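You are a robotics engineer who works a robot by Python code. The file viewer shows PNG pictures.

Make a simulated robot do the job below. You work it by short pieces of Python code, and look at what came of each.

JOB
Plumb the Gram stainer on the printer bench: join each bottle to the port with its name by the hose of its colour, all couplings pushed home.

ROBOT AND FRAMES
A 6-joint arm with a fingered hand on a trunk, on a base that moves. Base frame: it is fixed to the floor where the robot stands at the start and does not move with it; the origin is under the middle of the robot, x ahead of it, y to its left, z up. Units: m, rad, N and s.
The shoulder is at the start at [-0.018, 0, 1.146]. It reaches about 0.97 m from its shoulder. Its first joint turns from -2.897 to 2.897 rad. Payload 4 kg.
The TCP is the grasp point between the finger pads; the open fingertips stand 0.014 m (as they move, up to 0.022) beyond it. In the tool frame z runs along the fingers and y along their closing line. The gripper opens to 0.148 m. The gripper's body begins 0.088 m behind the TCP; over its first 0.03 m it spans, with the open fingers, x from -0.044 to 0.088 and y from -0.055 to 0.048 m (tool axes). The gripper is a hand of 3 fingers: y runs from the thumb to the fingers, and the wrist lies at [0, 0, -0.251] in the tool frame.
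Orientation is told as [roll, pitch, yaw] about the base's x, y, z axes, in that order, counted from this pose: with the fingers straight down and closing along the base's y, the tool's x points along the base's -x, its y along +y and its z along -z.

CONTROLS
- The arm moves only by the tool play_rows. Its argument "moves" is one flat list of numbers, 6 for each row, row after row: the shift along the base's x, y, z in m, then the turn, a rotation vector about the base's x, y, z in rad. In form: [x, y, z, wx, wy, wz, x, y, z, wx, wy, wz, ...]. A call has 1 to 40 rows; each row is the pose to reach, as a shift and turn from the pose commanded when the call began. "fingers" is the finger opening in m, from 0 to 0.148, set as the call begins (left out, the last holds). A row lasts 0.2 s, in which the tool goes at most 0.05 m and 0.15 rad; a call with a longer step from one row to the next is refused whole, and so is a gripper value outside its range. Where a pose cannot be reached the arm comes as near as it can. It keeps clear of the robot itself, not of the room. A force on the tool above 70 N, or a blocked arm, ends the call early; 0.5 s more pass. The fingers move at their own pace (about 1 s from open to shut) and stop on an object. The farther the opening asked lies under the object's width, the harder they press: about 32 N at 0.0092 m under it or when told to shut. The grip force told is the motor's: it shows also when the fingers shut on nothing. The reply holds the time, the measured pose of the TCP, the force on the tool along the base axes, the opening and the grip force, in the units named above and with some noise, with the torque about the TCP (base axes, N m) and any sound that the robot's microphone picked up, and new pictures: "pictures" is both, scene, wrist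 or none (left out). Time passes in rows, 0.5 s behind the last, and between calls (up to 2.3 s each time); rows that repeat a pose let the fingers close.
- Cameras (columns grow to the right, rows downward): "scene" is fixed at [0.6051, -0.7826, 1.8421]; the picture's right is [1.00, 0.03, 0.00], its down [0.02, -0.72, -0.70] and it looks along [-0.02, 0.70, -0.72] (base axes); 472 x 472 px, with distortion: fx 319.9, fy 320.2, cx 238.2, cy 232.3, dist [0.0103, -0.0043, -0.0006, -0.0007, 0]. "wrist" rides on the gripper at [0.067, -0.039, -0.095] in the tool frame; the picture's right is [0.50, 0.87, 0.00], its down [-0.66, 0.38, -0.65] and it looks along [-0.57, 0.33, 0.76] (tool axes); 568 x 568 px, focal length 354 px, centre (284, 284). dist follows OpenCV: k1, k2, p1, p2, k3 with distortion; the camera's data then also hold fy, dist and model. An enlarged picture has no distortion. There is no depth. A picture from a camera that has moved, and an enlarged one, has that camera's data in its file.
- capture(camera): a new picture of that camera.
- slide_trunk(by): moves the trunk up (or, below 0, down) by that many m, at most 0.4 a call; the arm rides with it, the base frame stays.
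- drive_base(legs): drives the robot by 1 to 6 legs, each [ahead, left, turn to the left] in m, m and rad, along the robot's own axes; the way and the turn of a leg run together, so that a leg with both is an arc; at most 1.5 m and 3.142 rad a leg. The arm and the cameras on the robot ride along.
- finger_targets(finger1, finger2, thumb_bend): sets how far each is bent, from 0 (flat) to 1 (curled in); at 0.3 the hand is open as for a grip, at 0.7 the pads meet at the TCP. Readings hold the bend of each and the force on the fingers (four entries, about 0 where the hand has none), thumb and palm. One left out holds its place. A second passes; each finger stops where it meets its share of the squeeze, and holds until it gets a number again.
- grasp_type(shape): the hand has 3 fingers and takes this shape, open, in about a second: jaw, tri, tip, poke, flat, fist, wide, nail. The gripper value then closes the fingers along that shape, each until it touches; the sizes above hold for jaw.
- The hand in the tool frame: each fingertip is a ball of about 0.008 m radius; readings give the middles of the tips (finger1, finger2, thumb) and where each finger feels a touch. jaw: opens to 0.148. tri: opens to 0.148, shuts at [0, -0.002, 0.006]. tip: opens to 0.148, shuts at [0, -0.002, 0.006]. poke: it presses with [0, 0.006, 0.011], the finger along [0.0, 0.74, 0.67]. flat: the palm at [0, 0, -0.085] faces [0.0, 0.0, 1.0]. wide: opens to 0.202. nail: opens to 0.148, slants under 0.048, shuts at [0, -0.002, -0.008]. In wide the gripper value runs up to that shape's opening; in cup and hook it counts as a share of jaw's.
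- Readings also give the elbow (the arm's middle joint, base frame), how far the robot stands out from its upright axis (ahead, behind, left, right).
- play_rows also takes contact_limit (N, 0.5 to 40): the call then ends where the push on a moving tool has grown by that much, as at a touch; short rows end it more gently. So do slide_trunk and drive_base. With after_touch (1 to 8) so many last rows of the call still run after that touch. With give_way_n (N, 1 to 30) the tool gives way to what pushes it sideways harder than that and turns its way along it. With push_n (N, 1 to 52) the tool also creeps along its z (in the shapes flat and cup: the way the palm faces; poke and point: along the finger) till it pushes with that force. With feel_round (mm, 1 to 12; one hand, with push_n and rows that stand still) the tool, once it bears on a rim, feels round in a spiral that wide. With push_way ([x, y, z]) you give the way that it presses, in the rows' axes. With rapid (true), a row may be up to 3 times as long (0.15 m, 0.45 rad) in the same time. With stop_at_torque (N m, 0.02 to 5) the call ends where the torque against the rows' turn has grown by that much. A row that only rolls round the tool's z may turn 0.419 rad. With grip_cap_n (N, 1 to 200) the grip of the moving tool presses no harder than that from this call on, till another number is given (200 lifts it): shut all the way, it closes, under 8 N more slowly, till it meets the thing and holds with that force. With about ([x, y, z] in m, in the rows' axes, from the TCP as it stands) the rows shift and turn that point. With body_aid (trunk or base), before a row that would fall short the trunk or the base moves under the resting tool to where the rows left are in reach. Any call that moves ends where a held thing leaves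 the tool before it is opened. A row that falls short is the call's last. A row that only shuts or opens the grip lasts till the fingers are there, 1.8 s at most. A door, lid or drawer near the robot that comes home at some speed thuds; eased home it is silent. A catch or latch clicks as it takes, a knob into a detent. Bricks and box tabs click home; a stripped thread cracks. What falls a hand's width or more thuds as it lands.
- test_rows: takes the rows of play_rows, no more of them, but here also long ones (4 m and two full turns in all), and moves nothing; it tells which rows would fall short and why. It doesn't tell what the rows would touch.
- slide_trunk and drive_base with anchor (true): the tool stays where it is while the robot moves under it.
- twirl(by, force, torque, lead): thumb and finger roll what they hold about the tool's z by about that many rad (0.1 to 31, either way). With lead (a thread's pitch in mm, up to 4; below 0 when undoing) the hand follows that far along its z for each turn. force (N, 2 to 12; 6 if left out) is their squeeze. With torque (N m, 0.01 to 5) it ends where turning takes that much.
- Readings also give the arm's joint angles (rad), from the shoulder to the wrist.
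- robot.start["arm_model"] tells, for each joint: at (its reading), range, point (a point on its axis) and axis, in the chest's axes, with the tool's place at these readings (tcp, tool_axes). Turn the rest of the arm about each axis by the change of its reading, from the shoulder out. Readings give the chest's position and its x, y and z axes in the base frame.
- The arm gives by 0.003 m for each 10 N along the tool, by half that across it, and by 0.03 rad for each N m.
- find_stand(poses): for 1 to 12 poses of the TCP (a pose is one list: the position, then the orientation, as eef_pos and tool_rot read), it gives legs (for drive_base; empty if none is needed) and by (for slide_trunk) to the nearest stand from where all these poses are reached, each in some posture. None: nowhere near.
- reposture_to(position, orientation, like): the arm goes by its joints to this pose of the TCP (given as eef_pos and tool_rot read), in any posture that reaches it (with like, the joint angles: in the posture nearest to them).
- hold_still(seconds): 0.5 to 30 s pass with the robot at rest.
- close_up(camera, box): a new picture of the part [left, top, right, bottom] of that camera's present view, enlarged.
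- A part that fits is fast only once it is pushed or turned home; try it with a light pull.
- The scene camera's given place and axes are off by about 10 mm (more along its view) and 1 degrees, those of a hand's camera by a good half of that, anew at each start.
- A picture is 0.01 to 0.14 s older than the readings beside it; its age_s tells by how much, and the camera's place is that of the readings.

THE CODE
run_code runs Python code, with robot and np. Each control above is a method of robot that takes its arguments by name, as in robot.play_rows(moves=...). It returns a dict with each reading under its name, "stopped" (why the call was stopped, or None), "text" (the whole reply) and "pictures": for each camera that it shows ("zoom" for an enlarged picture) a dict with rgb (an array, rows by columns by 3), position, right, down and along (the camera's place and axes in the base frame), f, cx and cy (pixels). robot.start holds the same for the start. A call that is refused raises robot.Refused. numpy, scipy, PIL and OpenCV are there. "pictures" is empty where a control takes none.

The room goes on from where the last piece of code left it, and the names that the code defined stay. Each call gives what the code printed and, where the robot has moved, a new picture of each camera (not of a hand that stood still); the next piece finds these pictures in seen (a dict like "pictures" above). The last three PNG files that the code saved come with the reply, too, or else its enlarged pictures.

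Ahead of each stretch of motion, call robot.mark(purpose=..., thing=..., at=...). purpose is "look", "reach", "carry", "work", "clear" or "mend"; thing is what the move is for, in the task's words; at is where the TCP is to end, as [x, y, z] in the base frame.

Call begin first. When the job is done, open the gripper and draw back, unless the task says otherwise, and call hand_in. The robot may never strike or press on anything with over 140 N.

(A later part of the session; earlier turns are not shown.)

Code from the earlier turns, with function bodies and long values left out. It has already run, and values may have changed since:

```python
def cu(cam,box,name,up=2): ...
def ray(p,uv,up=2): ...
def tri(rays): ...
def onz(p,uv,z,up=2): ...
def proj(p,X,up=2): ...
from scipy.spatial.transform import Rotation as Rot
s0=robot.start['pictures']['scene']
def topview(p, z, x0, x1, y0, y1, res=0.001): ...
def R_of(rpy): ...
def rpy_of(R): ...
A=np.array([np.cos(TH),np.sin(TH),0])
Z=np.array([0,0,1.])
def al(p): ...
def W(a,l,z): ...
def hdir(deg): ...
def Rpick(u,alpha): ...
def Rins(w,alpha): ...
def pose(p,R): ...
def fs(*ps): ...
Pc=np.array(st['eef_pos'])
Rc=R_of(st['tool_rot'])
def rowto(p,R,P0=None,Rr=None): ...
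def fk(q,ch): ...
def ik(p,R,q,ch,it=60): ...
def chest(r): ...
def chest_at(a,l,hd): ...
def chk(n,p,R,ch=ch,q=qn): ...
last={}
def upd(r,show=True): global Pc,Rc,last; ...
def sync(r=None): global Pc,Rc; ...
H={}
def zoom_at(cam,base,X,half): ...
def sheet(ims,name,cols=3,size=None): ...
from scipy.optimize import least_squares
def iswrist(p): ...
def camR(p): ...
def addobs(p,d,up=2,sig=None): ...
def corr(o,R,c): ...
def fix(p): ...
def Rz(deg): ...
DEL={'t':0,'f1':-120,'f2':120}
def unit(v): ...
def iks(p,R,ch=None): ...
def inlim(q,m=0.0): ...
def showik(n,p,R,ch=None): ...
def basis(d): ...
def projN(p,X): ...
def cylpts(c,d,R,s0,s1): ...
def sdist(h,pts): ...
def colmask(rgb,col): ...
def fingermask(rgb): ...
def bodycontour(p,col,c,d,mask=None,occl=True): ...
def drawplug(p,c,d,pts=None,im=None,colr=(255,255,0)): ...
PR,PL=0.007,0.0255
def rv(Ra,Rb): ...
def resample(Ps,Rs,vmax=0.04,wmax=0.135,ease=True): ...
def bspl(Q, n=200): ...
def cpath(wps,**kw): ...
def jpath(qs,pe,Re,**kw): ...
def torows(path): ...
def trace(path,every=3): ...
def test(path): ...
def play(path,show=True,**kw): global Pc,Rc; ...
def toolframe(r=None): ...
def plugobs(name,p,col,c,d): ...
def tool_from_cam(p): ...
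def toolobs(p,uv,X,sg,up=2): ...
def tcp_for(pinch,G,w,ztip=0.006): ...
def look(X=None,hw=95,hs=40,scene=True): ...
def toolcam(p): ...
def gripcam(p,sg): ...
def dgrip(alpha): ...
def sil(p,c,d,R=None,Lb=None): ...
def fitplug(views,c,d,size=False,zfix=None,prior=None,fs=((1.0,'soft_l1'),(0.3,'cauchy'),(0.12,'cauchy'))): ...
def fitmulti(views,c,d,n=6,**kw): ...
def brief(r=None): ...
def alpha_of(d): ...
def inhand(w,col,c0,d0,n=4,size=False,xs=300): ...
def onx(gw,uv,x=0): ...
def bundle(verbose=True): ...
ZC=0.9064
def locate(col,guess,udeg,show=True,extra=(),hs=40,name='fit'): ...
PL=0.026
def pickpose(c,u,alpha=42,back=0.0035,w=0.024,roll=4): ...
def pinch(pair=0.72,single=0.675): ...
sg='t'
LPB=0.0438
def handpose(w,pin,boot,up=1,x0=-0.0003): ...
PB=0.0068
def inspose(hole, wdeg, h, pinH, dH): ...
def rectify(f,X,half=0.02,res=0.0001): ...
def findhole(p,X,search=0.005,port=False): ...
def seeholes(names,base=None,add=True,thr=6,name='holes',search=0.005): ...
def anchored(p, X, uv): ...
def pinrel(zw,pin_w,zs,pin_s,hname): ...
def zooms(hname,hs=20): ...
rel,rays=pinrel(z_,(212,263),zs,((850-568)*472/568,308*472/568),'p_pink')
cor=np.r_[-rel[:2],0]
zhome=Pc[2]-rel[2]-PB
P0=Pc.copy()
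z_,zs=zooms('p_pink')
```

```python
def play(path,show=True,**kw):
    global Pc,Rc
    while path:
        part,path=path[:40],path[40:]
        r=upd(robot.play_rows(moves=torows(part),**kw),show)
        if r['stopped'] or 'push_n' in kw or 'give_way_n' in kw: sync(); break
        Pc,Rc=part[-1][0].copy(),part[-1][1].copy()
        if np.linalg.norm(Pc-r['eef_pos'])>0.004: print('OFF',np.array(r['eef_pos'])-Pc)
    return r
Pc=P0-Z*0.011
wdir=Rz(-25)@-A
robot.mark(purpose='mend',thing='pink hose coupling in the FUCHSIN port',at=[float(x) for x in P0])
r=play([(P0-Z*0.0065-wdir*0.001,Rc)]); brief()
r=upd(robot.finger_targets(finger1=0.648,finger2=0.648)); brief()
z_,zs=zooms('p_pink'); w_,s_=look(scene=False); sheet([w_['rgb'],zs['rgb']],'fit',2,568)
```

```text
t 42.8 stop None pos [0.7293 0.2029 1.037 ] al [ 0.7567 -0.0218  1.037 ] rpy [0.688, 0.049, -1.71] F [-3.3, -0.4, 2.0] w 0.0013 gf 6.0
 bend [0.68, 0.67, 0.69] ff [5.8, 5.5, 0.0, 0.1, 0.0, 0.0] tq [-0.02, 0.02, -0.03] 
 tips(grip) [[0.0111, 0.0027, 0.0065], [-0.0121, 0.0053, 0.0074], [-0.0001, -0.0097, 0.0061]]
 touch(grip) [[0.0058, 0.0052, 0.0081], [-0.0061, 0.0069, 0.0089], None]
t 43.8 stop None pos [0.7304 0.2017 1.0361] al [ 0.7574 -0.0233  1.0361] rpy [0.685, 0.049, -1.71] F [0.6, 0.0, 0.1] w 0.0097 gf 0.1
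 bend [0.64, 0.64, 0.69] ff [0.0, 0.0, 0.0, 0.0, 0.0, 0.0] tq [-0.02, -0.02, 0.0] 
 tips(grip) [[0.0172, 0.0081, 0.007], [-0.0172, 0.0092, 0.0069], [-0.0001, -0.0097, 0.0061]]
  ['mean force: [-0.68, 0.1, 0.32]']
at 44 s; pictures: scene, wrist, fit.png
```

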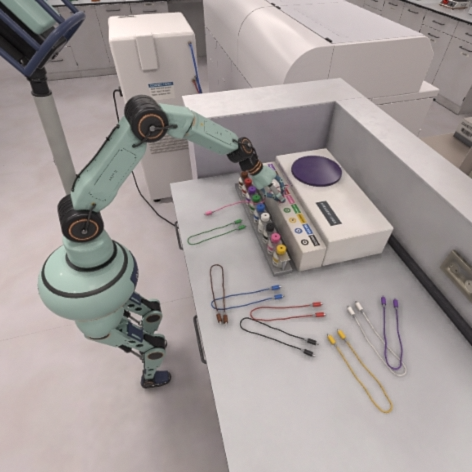

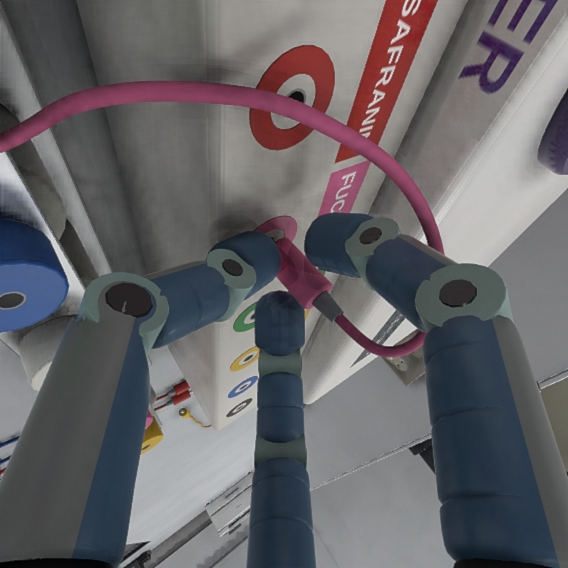

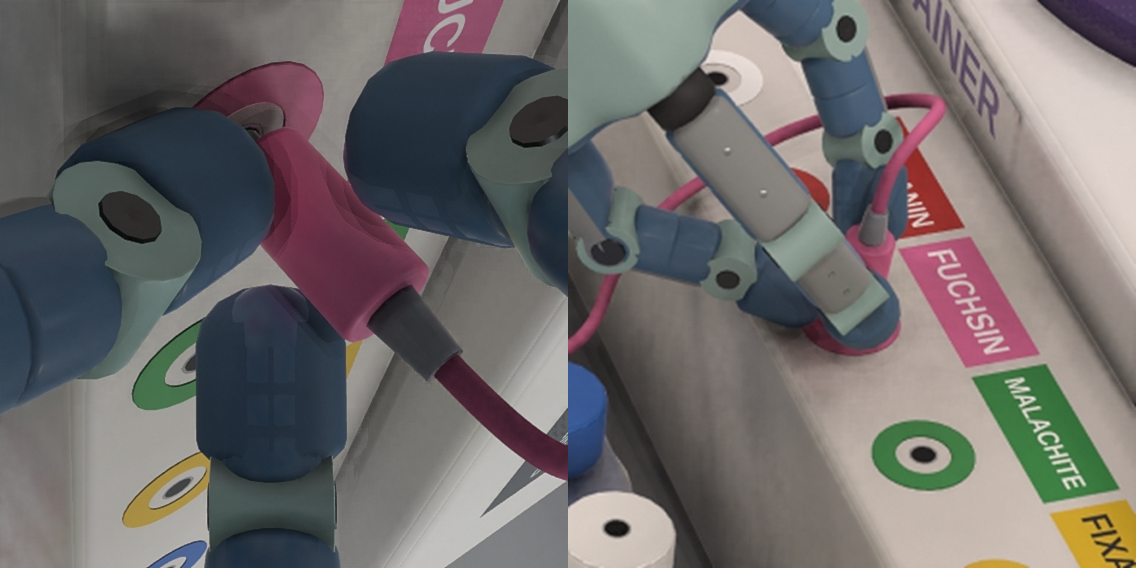

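```python
X=H['p_pink']
fw=fix(w_); fs_=fix(zs); k=472/568
# anchor the wrist view on a visible neighbour hole
o_=seeholes(['p_yellow','p_blue','p_red'],add=False,name=None)
B,e=tri([ray(fw,(448,363),1),ray(fs_,((878-568)*k,213*k),1)]); print('boot end - hole',(B-X)*1000,np.linalg.norm(B-X),e)
d0=unit(X-B)
V=[(fw,bodycontour(fw,'pink',X-d0*0.017,d0))]
o=fitmulti(V,X-d0*0.017,d0,n=4,prior=lambda C,D:np.cross(X-C,D)*500); print(o,(o[0]-X)*1000)
sheet([drawplug(fw,o[0],o[1],V[0][1]),drawplug(fs_,o[0],o[1])],'fit',2,568)
```

```text
p_yellow off [0.4 0.6] score 23.0; p_blue off [0.7 0.9] score 21.8; p_red off [ 0.3 -0.4] score 9.4; 
boot end - hole [ 3.9967 -0.0805 39.2892] 0.0394920055004629 [0.0005319233926098663, 0.0005319233926099466]
(array([0.7223, 0.2192, 1.0398]), array([-0.0517,  0.0584, -0.9969]), 0.007, 0.026, 0.09950248756218906) [-16.415   18.6577  24.4381]
at 44 s; pictures: fit.png
```

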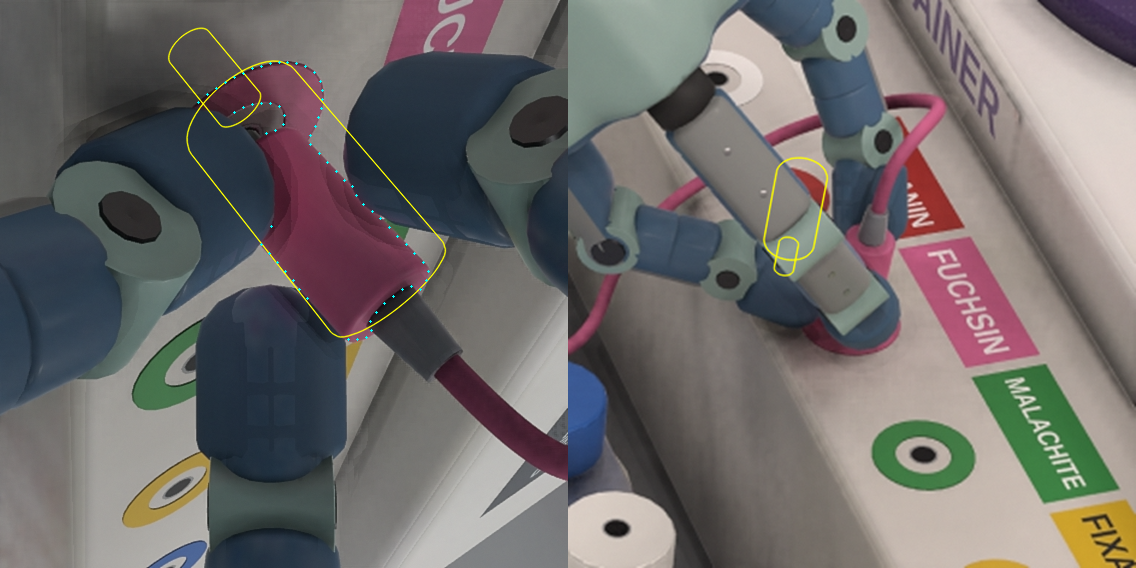

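```python
G=Rc@Rz(-DEL[sg])
Pm=tool_from_cam(w_)[0]; print('cmd',Pc,'cam',Pm,'eef',last['eef_pos'])
print('boot in grip frame',G.T@(B-Pm),'hole',G.T@(X-Pm))
pt=X+(B-X)*0.0365/np.linalg.norm(B-X)
tgt=pt-G@np.array([0,0.0055,0.006]); print('shift',tgt-Pm,al(tgt-Pm))
tgt=Pc+(tgt-Pm)
robot.mark(purpose='work',thing='pink hose coupling, pressed home in the FUCHSIN port',at=[float(x) for x in tgt-Z*0.005])
r=play([(Pc+Z*0.009,Rc)],show=False)
r=play(cpath([(tgt,Rc)],vmax=0.008),fingers=0.021); brief()
w_,s_=look(scene=False)
r=upd(robot.finger_targets(finger1=0.76,finger2=0.76)); brief()
z_,zs=zooms('p_pink'); w2_,s_=look(scene=False); sheet([w_['rgb'],w2_['rgb'],zs['rgb']],'fit',3,568)
```

```text
cmd [0.7305 0.2012 1.0375] cam [0.7308 0.2008 1.0352] eef [0.7304, 0.2017, 1.0361]
boot in grip frame [ 0.0023  0.0214 -0.0074] hole [-0.0002 -0.0066  0.0203]
shift [0.0036 0.0007 0.0176] [ 0.0036 -0.0004  0.0176]
t 45.2 stop None pos [0.734  0.2017 1.054 ] al [ 0.7608 -0.0244  1.054 ] rpy [0.685, 0.049, -1.709] F [-0.4, -0.6, 0.1] w 0.0217 gf 0.1
 bend [0.64, 0.64, 0.64] ff [0.0, 0.0, 0.0, 0.0, 0.0, 0.1] tq [0.02, -0.02, -0.02] 
 tips(grip) [[0.0157, 0.0091, 0.0061], [-0.0158, 0.0093, 0.006], [-0.0006, -0.0184, 0.0064]]
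t 46.5 stop None pos [0.7324 0.2015 1.0554] al [ 0.7592 -0.0241  1.0554] rpy [0.688, 0.05, -1.709] F [0.1, -1.0, 2.7] w 0.0075 gf 5.5
 bend [0.71, 0.71, 0.64] ff [4.1, 6.6, 0.1, 0.0, 0.1, 0.0] tq [0.0, -0.02, 0.0] 
 tips(grip) [[0.0079, 0.0021, 0.0023], [-0.0081, 0.0032, 0.0031], [-0.0006, -0.0184, 0.0064]]
 touch(grip) [[0.003, 0.005, 0.0035], [-0.004, 0.0031, 0.0071], None]
  ['mean force: [-0.04, -0.36, 1.62]']
at 47 s; pictures: scene, wrist, fit.png
```

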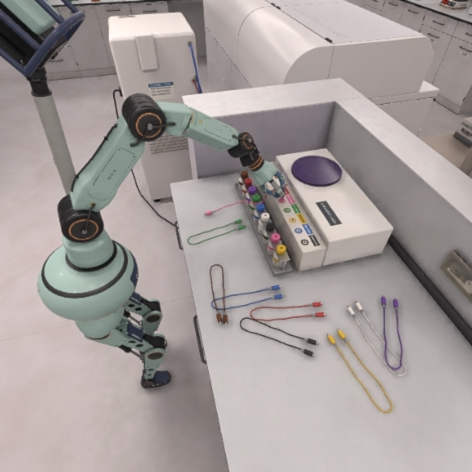

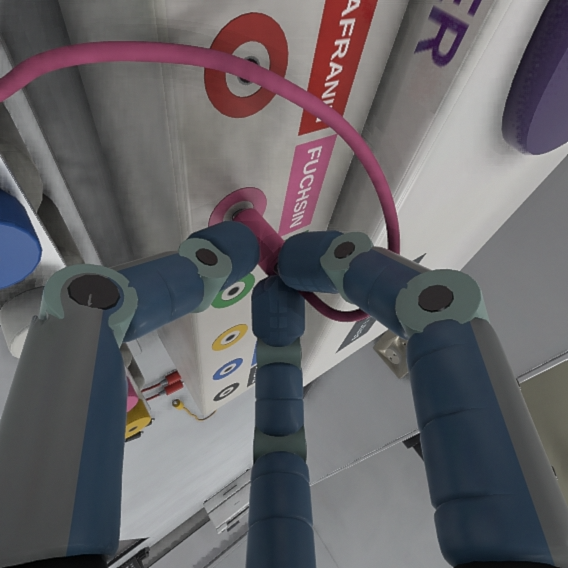

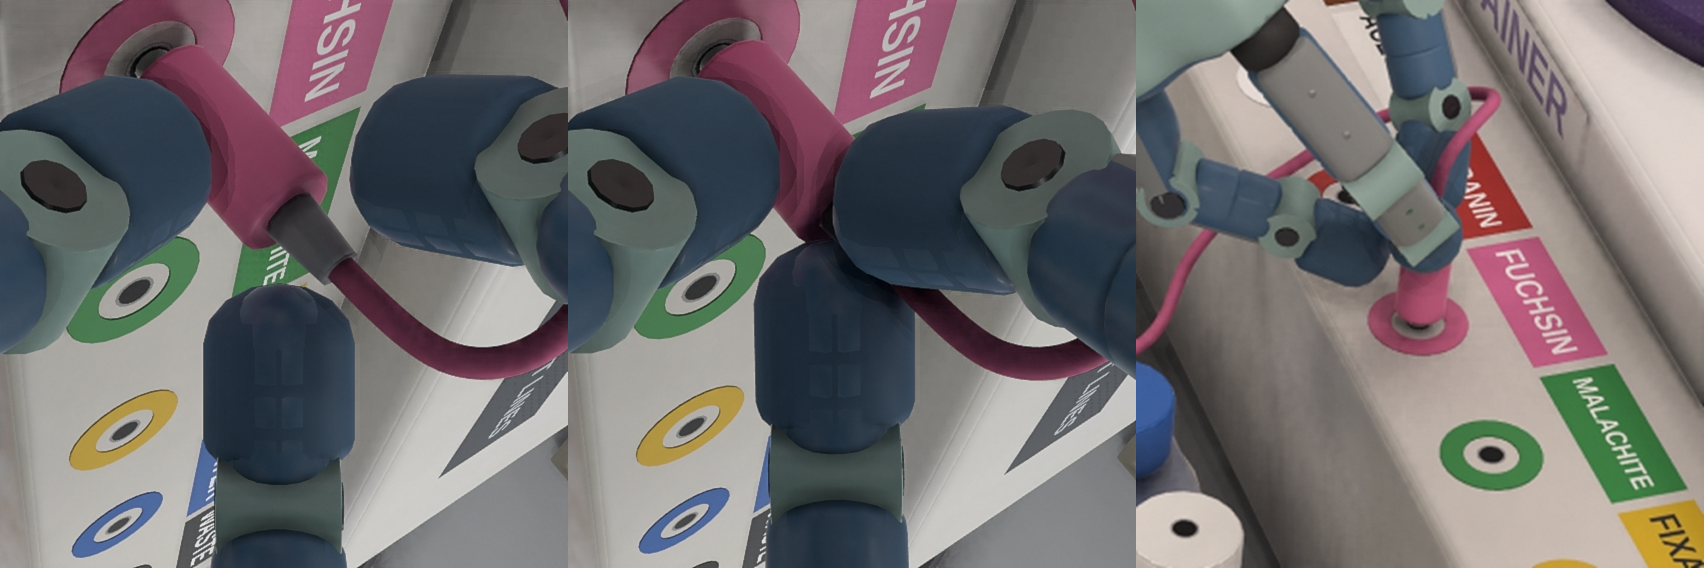

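```python
P0=Pc.copy()
r=play([(P0-Z*dz,Rc) for dz in (0.002,0.004,0.006,0.008,0.010,0.012,0.013,0.013)],contact_limit=18); brief()
z_,zs=zooms('p_pink'); w2_,s_=look(scene=False); sheet([w2_['rgb'],zs['rgb']],'fit',2,568)
```

```text
t 48.3 stop None pos [0.732  0.2014 1.0501] al [ 0.7588 -0.0241  1.0501] rpy [0.7, 0.056, -1.709] F [-0.7, -0.2, 18.0] w 0.0109 gf 11.6
OFF [-0.002  -0.0005  0.008 ]
 bend [0.7, 0.69, 0.64] ff [13.1, 10.7, 0.0, 0.0, 0.1, 0.0] tq [0.02, -0.23, -0.02] 
 tips(grip) [[0.008, 0.0063, 0.0025], [-0.008, 0.0081, 0.0035], [-0.0006, -0.0184, 0.0064]]
 touch(grip) [[0.0054, 0.0052, 0.0107], [-0.0048, 0.0074, 0.011], None]
at 49 s; pictures: scene, wrist, fit.png
```

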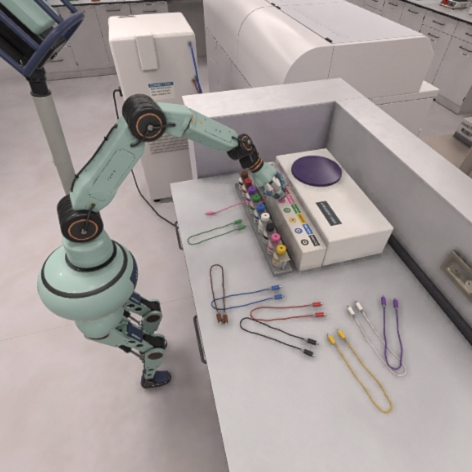

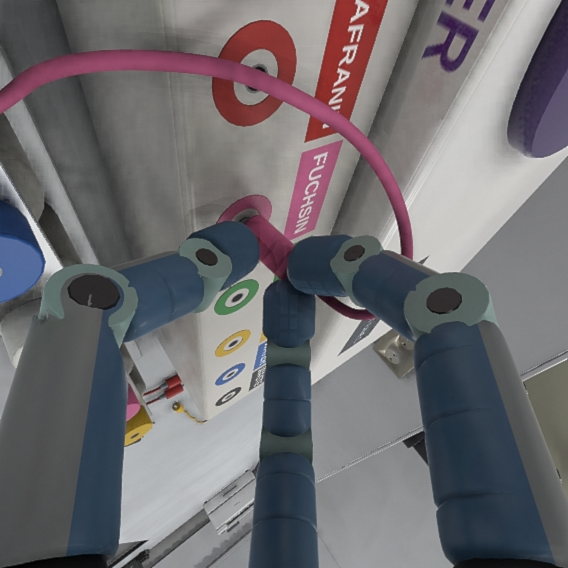

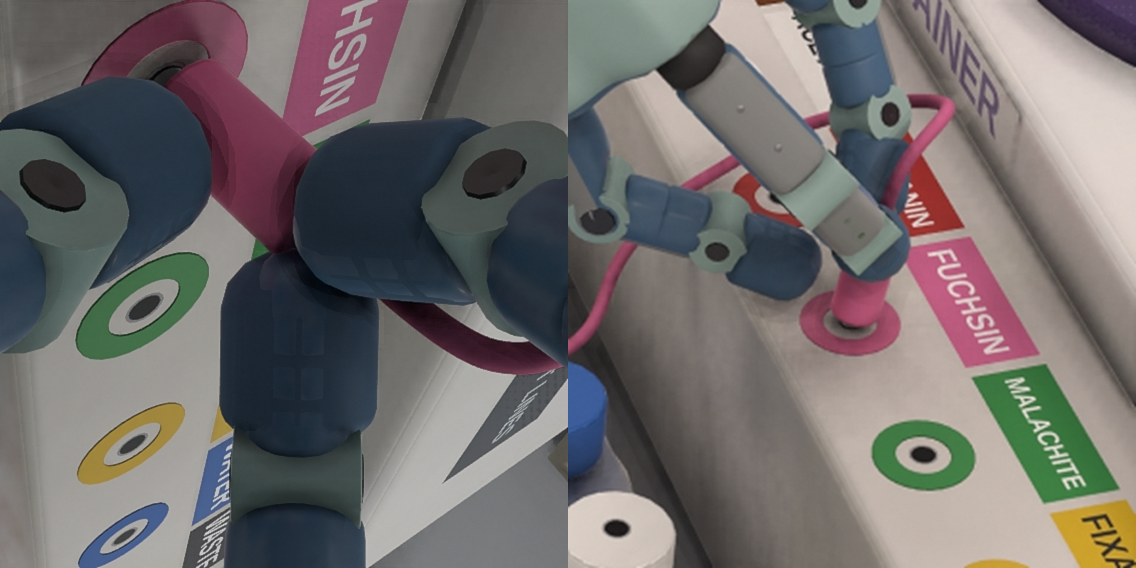

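```python
za=zoom_at('scene',fix(s0),H['p_pink']+Z*0.012,12)
zb=robot.close_up(camera='wrist',box=[215,180,310,275])['pictures']['zoom']
def standing(h,tx,ty,X): 
    d=unit([-tx,-ty,-1]); return X-d*(h+PL/2),d
fa,fb=fix(za),fix(zb)
ims=[]
for h in (0.003,0.005):
    c_,d_=standing(h,0.15,-0.02,X)
    ims+=[drawplug(fa,c_,d_),drawplug(fb,c_,d_)]
sheet([za['rgb'],zb['rgb']]+ims,'fit',2,568)
```

```text
at 49 s; pictures: fit.png
```

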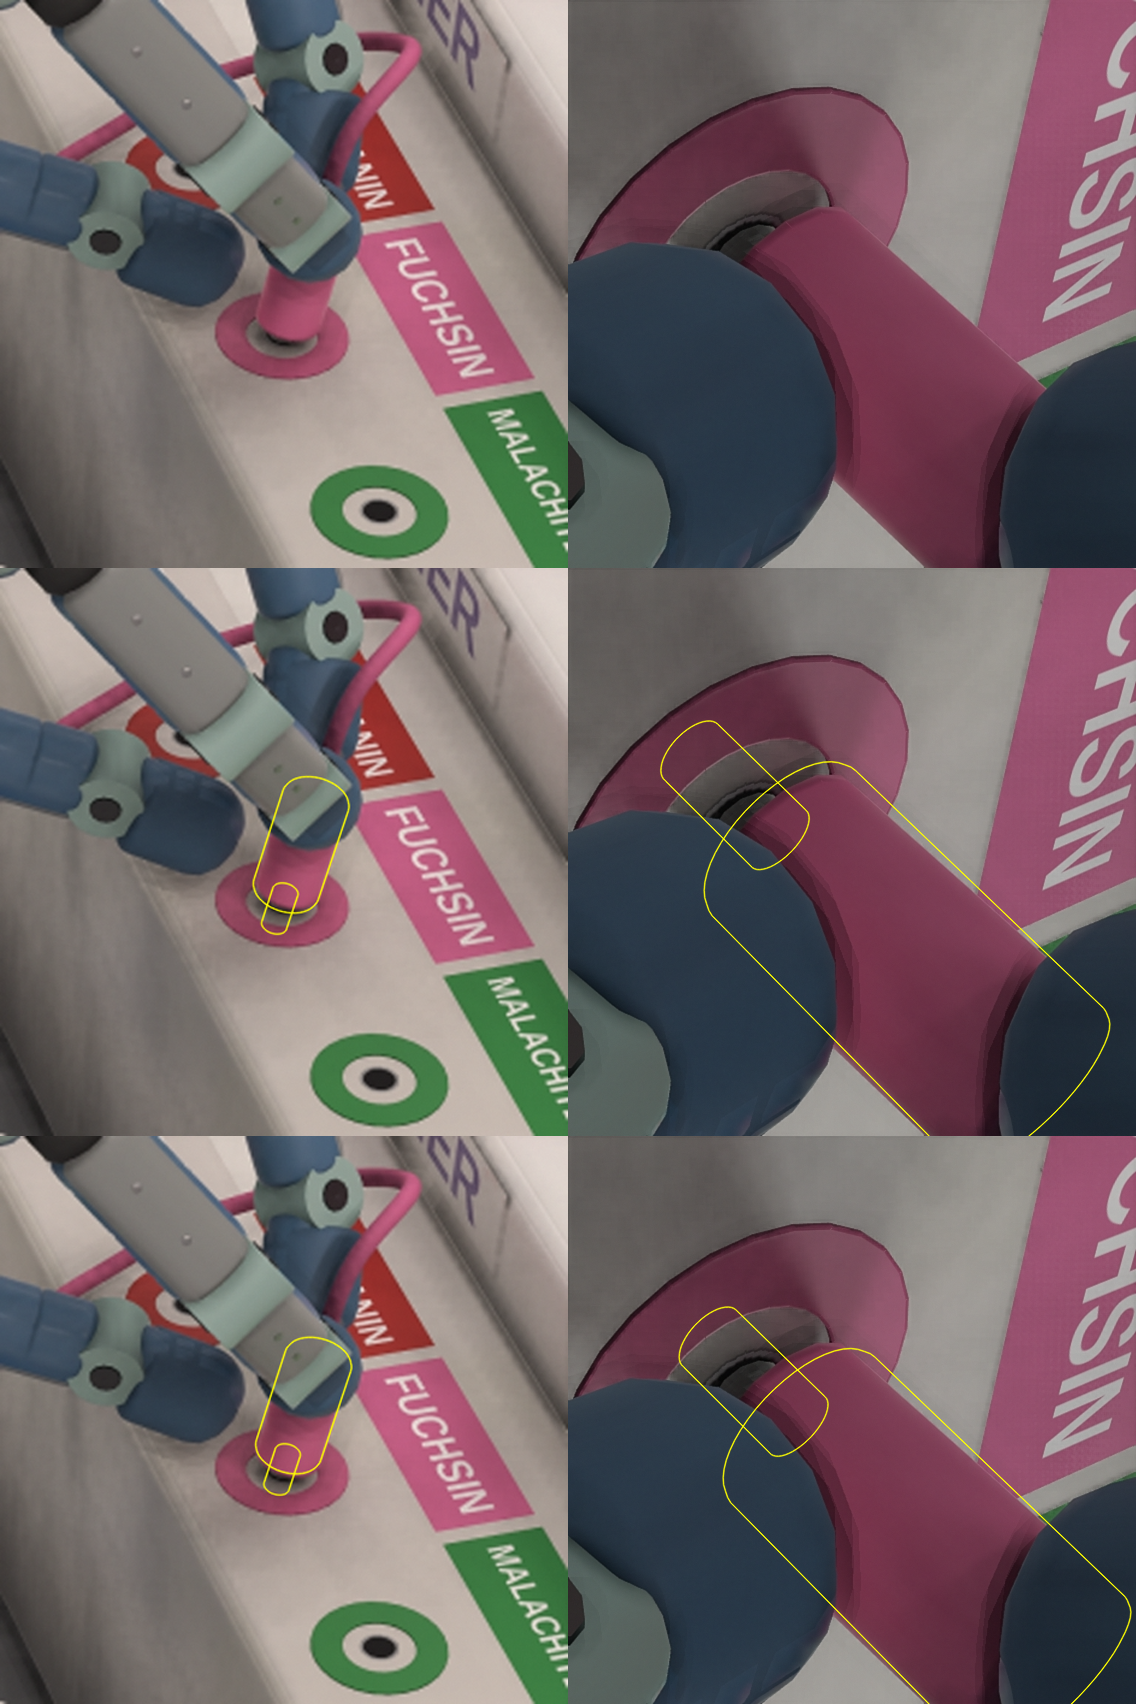

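```python
P0=Pc.copy(); e=unit([-0.15,0.02,0])
r=play([(P0+e*dx,Rc) for dx in (0.0015,0.003,0.0045,0.0055,0.0055,0.0055)]); brief()
def foot(hname):
    za=zoom_at('scene',fix(s0),H[hname]+Z*0.015,14); zb=robot.close_up(camera='wrist',box=[200,170,360,330])['pictures']['zoom']; return za,zb
za,zb=foot('p_pink'); sheet([za['rgb'],zb['rgb']],'fit',2,568)
```

```text
t 50.1 stop None pos [0.7274 0.2023 1.0475] al [ 0.7547 -0.0218  1.0475] rpy [0.694, 0.052, -1.708] F [0.9, -0.8, 9.0] w 0.0105 gf 8.7
OFF [-0.0012 -0.0003  0.0054]
 bend [0.7, 0.69, 0.64] ff [8.5, 8.0, 0.0, 0.1, 0.0, 0.0] tq [-0.02, -0.15, 0.03] 
 tips(grip) [[0.009, 0.0047, 0.0033], [-0.0079, 0.0066, 0.0042], [-0.0006, -0.0184, 0.0064]]
 touch(grip) [[0.0063, 0.0054, 0.0089], [-0.0049, 0.0073, 0.0105], None]
  ['mean force: [1.09, -0.46, 9.61]', 'heard: snap']
at 50 s; pictures: scene, wrist, fit.png
```

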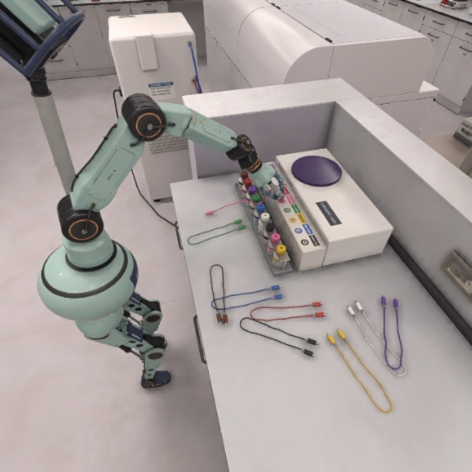

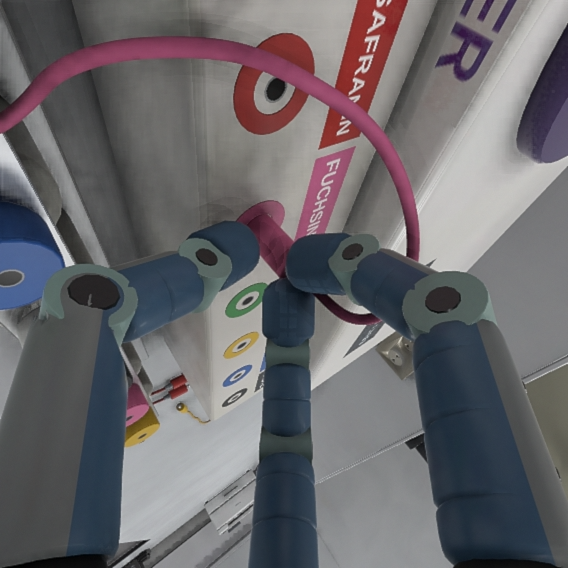

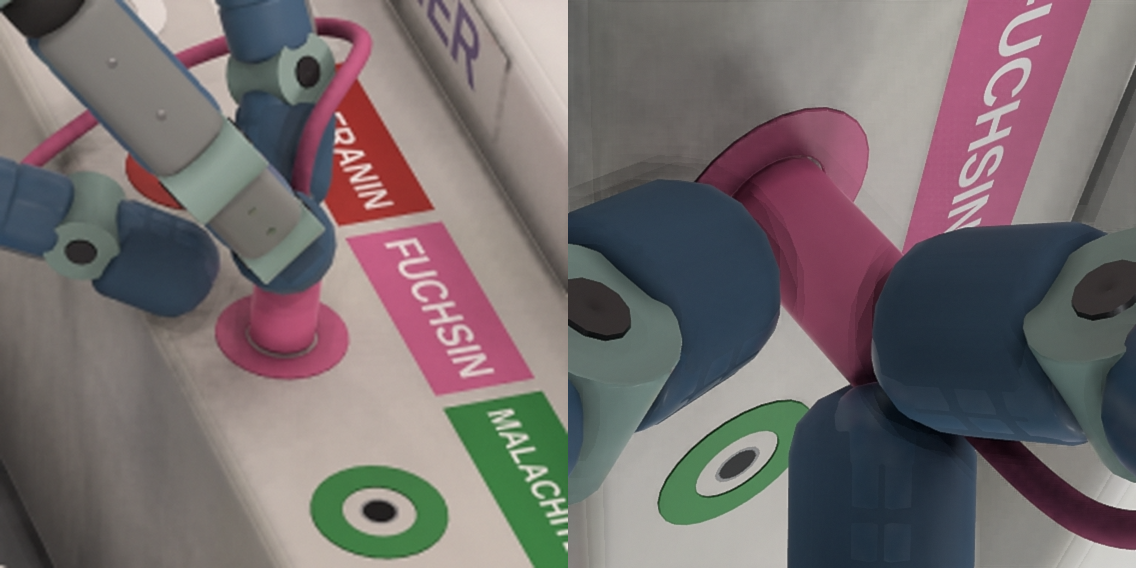

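```python
P0=Pc.copy()
robot.mark(purpose='work',thing='pink hose coupling, light pull to check it',at=[float(x) for x in P0+Z*0.013])
r=play([(P0+Z*dz-e*dx,Rc) for dz,dx in ((0.005,0.0005),(0.010,0.001),(0.013,0.001),(0.013,0.001))]); brief()
za,zb=foot('p_pink')
ov=robot.close_up(camera='scene',box=[180,150,320,290])['pictures']['zoom']
sheet([za['rgb'],ov['rgb']],'fit',2,700)
print(onz(fix(s0),(209,213),ZC,1))
```

```text
t 51.2 stop None pos [0.7292 0.2024 1.0534] al [ 0.7564 -0.0223  1.0534] rpy [0.684, 0.049, -1.711] F [0.0, -0.5, 0.2] w 0.0068 gf 4.1
 bend [0.71, 0.71, 0.64] ff [3.9, 4.0, 0.0, 0.0, 0.0, 0.0] tq [-0.01, 0.01, 0.02] 
 tips(grip) [[0.0073, 0.0011, 0.0024], [-0.007, 0.0026, 0.0028], [-0.0006, -0.0184, 0.0064]]
 touch(grip) [[0.0041, 0.0039, 0.0101], [-0.0016, 0.0048, 0.0093], None]
[0.4396 0.2378 0.9064]
at 51 s; pictures: scene, wrist, fit.png
```

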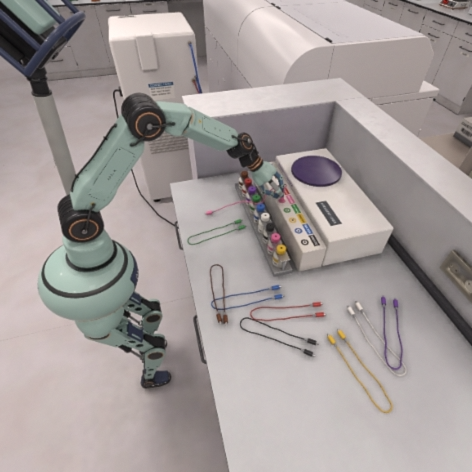

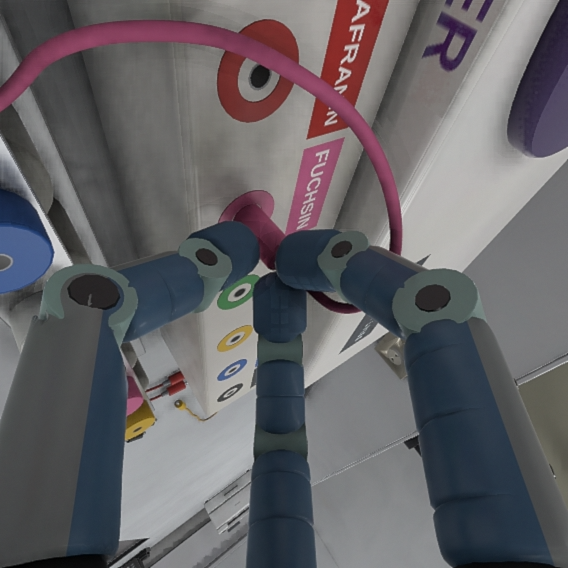

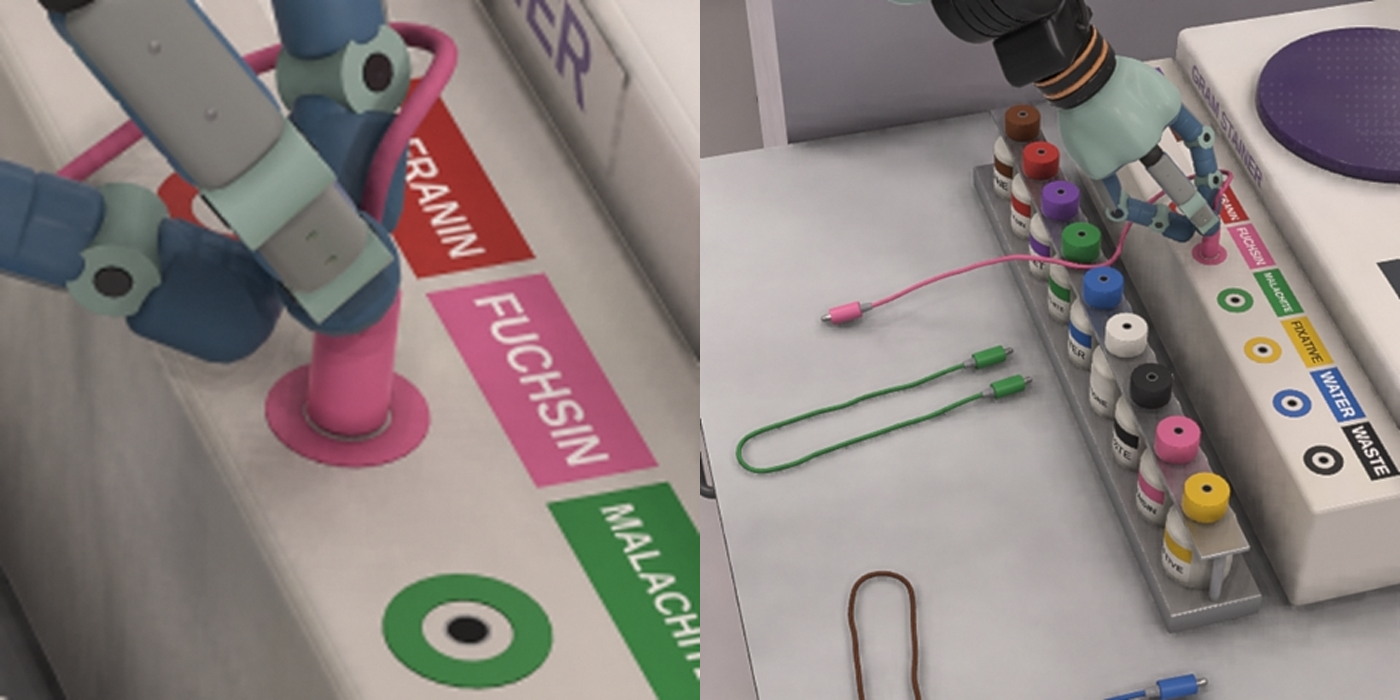

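```python
c,u=locate('pink',(0.4396,0.2378),205)
tg,Rt=pickpose(c,u,back=0.004); print(tg,al(tg))
def mid(Ra,Rb,t): return Rot.from_rotvec(rv(Rb,Ra)*t).as_matrix()@Ra
path=cpath([(Pc+Z*0.06+wdir*0.025,Rc),(W(0.60,0.05,1.15),mid(Rc,Rt,0.45)),(tg+Z*0.10,mid(Rc,Rt,0.95)),(tg+Z*0.016,Rt)]); trace(path,2)
```

```text
pink c [0.4402 0.2397 0.9064] al [0.4913 0.0988 0.9064] dir -155.2 inl 0.23
[0.4463 0.2425 0.9206] [0.4981 0.0997 0.9206]
0 [ 0.749 -0.019  1.072] wr [0.6  0.04 1.27] [-0.23  0.5   1.57 -0.85  0.52  1.32] 
2 [0.7   0.004 1.12 ] wr [0.59 0.05 1.34] [-0.26  0.39  1.53 -0.48  0.74  0.93] 
4 [0.652 0.026 1.135] wr [0.59 0.06 1.38] [-0.27  0.38  1.44 -0.26  1.02  0.67] 
6 [0.61  0.045 1.132] wr [0.61 0.07 1.38] [-0.28  0.42  1.35 -0.13  1.27  0.52] 
8 [0.573 0.063 1.111] wr [0.63 0.08 1.36] [-0.29  0.5   1.29 -0.04  1.46  0.41] 
10 [0.541 0.079 1.074] wr [0.65 0.09 1.3 ] [-0.3   0.62  1.24  0.04  1.61  0.32] 
12 [0.511 0.093 1.017] wr [0.67 0.11 1.21] [-0.32  0.79  1.2   0.09  1.72  0.24] 
14 [0.498 0.1   0.95 ] wr [0.68 0.12 1.12] [-0.32  0.97  1.12  0.11  1.76  0.18] 
15 [0.498 0.1   0.937] wr [0.68 0.12 1.1 ] [-0.32  1.    1.1   0.11  1.76  0.17]
at 51 s; pictures: fit.png
```

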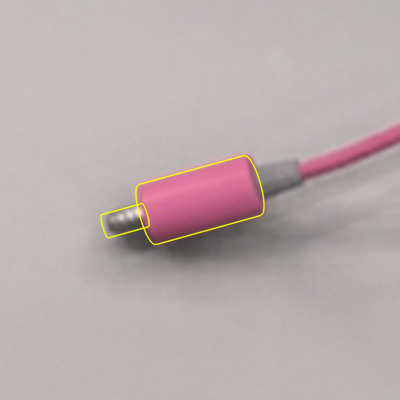

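```python
robot.mark(purpose='reach',thing='free end of the pink hose',at=[float(x) for x in tg])
r=play(path,fingers=0.024,grip_cap_n=200)
def precheck(col,c,u,extra=None):
    w_,s_=look(); fw,fs_=fix(w_),fix(s_)
    ov=robot.close_up(camera='scene',box=[190,150,330,290])['pictures']['zoom']
    sheet([drawplug(fw,c,u),drawplug(fs_,c,u),ov['rgb']],'fit',3,520); return w_,s_
w_,s_=precheck('pink',c,u)
```

```text
t 55.0 stop None pos [0.4448 0.2423 0.9354] al [0.4966 0.0999 0.9354] rpy [-0.84, -0.004, -1.137] F [-0.3, 0.7, 0.9] w 0.0247 gf 0.0
at 55 s; pictures: scene, wrist, fit.png
```

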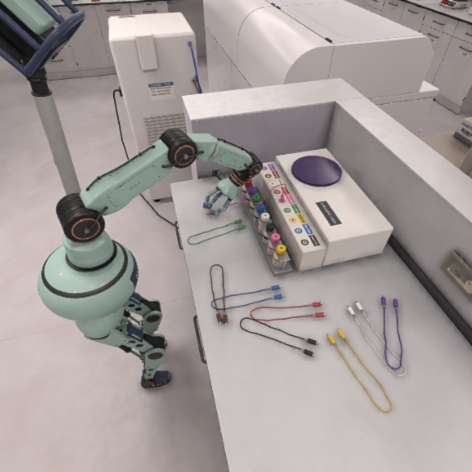

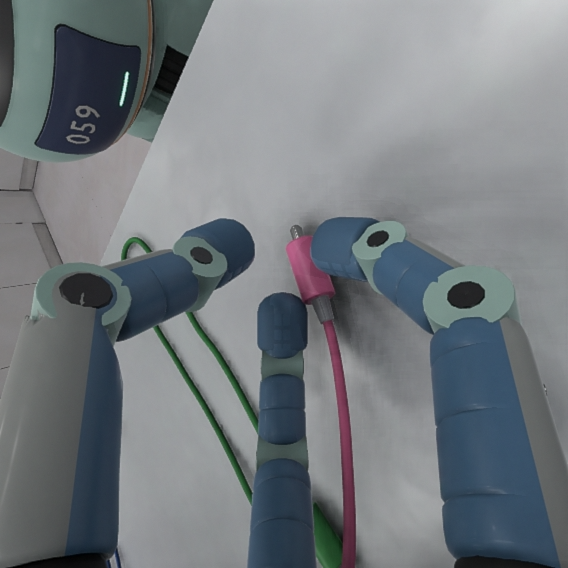

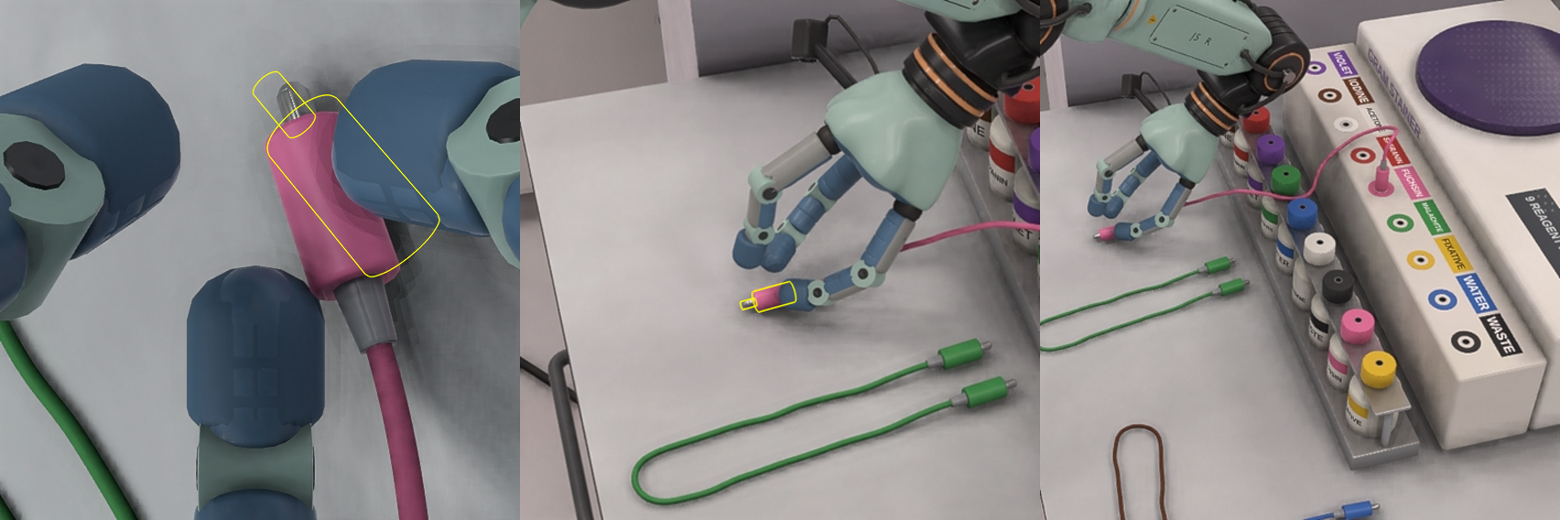

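```python
ZT=0.8994
def lying(feats,c0,u0,rest=True):
    # feats: (picture, 'pin'|'boot'|'mid', uv, scale, sigma m)
    a,b=basis(u0)
    def un(x): return c0+x[:3],unit(u0+a*x[3]/0.02+b*x[4]/0.02)
    S={'pin':PL/2+PB,'boot':PL/2+PB-LPB,'mid':0}
    RS=[(ray(fix(p),uv,k),S[n],s_) for p,n,uv,k,s_ in feats]
    def res(x):
        C,D=un(x);o=[np.cross(C+D*s_-r_[0],r_[1])/sg_ for r_,s_,sg_ in RS]
        if rest: o.append([(C[2]-abs(D[2])*(PL/2-0.001)-PR*np.sqrt(1-D[2]**2)-ZT)/0.001,D[2]/0.3])
        return np.concatenate(o)
    s=least_squares(res,np.zeros(5),x_scale=0.001); C,D=un(s.x)
    print('c',C,'al',al(C),'yaw %.1f pitch %.1f'%(np.degrees(np.arctan2(D[1],D[0])),np.degrees(np.arcsin(-D[2]))),'res',np.round(np.abs(s.fun).max(),2)); return C,D
kw_,ks_=520/568,520/472
c2,d2=lying([(w_,'pin',(293,98),kw_,0.0003),(w_,'boot',(380,345),kw_,0.0003),(s_,'pin',(748-520,304),ks_,0.0008)],c,u)
print('scene ray check: pin dir',proj(fix(s_),c2+d2*0.02)-proj(fix(s_),c2),proj(fix(s_),c+u*0.02)-proj(fix(s_),c))
sheet([drawplug(fix(w_),c2,d2),drawplug(fix(s_),c2,d2)],'fit',2,520)
```

```text
c [0.4417 0.2377 0.9104] al [0.4922 0.0965 0.9104] yaw -166.2 pitch 16.6 res 0.96
scene ray check: pin dir [-51.3229  19.0326] [-52.2469  14.4538]
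at 55 s; pictures: fit.png
```

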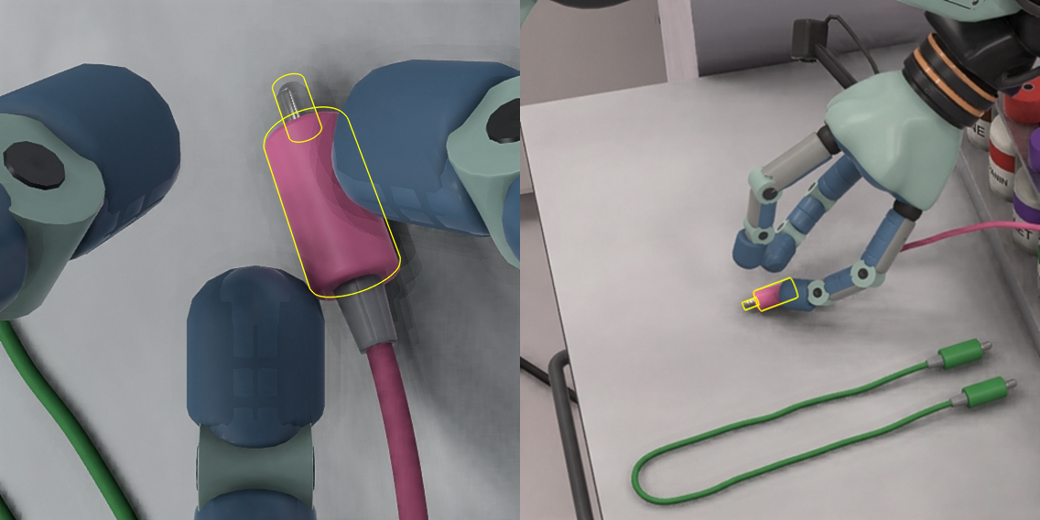

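```python
def scenefeats(c,u,s=0.0005):
    f=fix(s_); return [(s_,'pin',proj(f,c+u*(PL/2+PB),1),1,s),(s_,'boot',proj(f,c+u*(PL/2+PB-LPB+0.0005),1),1,s)]
F=[(w_,'pin',(293,96),kw_,0.0003),(w_,'boot',(380,345),kw_,0.0003)]+scenefeats(c,u)
c2,d2=lying(F,c,u); c3,d3=lying(F,c,u,rest=False)
fw=fix(w_); pts=bodycontour(fw,'pink',c2,d2); o=fitmulti([(fw,pts)],c2,d2,n=3); print(o)
sheet([drawplug(fw,c2,d2),drawplug(fw,o[0],o[1],pts)],'fit',2,520)
```

```text
c [0.4412 0.2366 0.9089] al [0.4914 0.0955 0.9089] yaw -168.8 pitch 13.6 res 2.15
c [0.4412 0.2366 0.9089] al [0.4914 0.0955 0.9089] yaw -168.8 pitch 13.7 res 2.14
(array([0.4422, 0.2368, 0.9092]), array([-0.9704, -0.1488, -0.19  ]), 0.007, 0.026, 0.6842105263157895)
at 55 s; pictures: fit.png
```

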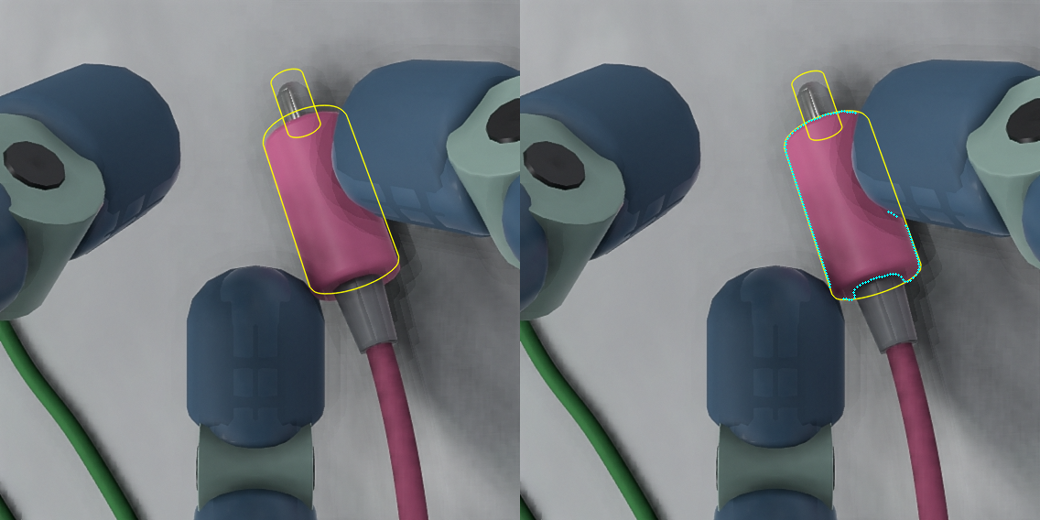

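```python
def pickpose(c,d,alpha=41,back=0.004,w=0.024):
    u=unit([d[0],d[1],0]); pitch=np.degrees(np.arcsin(-d[2]))
    G=Rpick(u,max(41,alpha+pitch))
    p=c-d*(PL/2-back); p=np.array([p[0],p[1],max(0.9087,p[2]-0.001)])
    return tcp_for(p,G,w),G@Rz(DEL[sg])
c=np.array([0.4418,0.2367,0.909]); d=unit(hdir(190)-Z*np.tan(np.radians(12)))
tg,Rt=pickpose(c,d,alpha=38); print(tg)
robot.mark(purpose='reach',thing='free end of the pink hose',at=[float(x) for x in tg])
r=play(cpath([(tg+Z*0.014,Rt),(tg,Rt)],vmax=0.006),contact_limit=3); brief()
w_,s_=look(scene=False)
r=upd(robot.finger_targets(finger1=0.82,finger2=0.82,thumb_bend=0.645)); brief()
w2_,s2_=look(); sheet([w_['rgb'],w2_['rgb'],s2_['rgb']],'fit',3,520)
```

```text
[0.4467 0.2376 0.9209]
t 56.3 stop None pos [0.4456 0.237  0.9203] al [0.4958 0.0946 0.9203] rpy [-0.699, -0.006, -1.397] F [0.7, 0.9, 1.4] w 0.0247 gf 0.0
 bend [0.64, 0.64, 0.63] ff [1.0, 0.3, 0.0, 0.1, 0.0, 0.0] tq [0.0, 0.02, 0.01] 
 tips(grip) [[0.0172, 0.0095, 0.0058], [-0.0166, 0.0101, 0.0056], [0.0005, -0.0199, 0.0058]]
 touch(grip) [[0.0142, 0.0137, 0.0139], [-0.014, 0.0129, 0.0147], None]
t 57.6 stop None pos [0.4456 0.237  0.9198] al [0.4958 0.0946 0.9198] rpy [-0.699, -0.006, -1.397] F [0.1, -0.5, 0.8] w 0.008 gf 0.1
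 bend [0.73, 0.84, 0.65] ff [0.2, 0.0, 0.0, 0.0, 0.0, 0.0] tq [-0.01, -0.01, -0.01] 
 tips(grip) [[0.0045, 0.0032, 0.0006], [0.0139, -0.0055, -0.0148], [-0.0004, -0.0198, 0.0061]]
  ['mean force: [0.05, -0.07, 0.1]']
at 58 s; pictures: scene, wrist, fit.png
```

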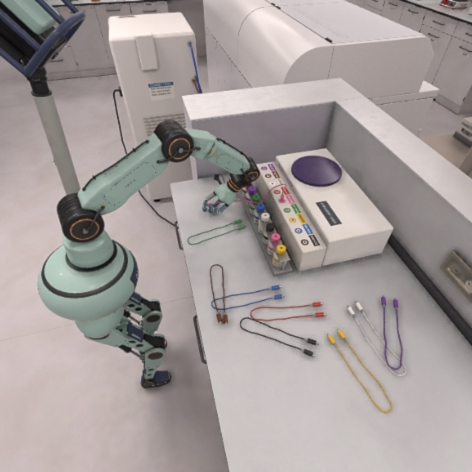

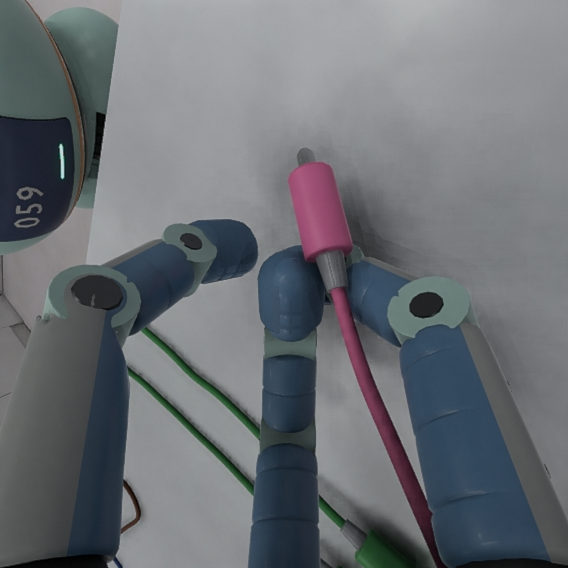

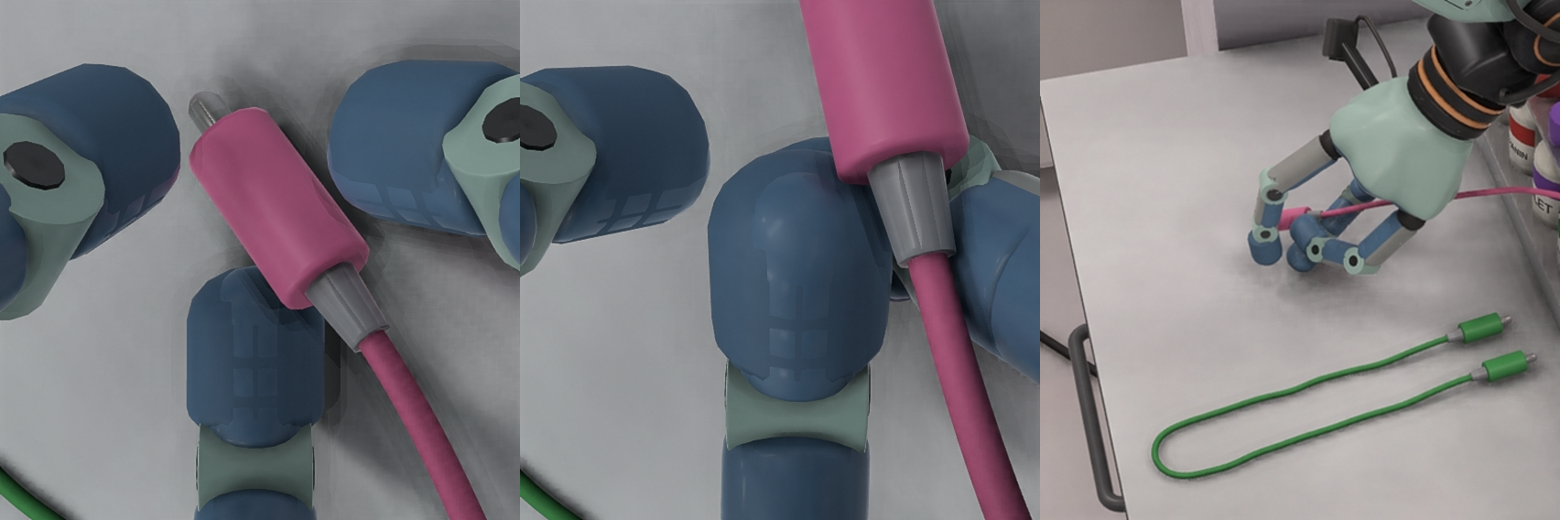

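```python
robot.mark(purpose='mend',thing='free end of the pink hose',at=[float(x) for x in Pc+Z*0.025])
r=play([(Pc+Z*dz,Rc) for dz in (0.006,0.012,0.018,0.024,0.025)],fingers=0.03); brief()
w_,s_=look(); sheet([w_['rgb'],s_['rgb']],'fit',2,568)
```

```text
t 59.2 stop None pos [0.4451 0.2384 0.9453] al [0.4957 0.0961 0.9453] rpy [-0.699, -0.006, -1.397] F [-0.3, 1.0, -0.8] w 0.0297 gf 0.1
 bend [0.62, 0.62, 0.62] ff [0.0, 0.0, 0.0, 0.0, 0.0, 0.0] tq [0.04, 0.01, -0.02] 
 tips(grip) [[0.02, 0.0123, 0.0055], [-0.0203, 0.0105, 0.0061], [-0.0002, -0.0225, 0.0047]]
at 59 s; pictures: scene, wrist, fit.png
```

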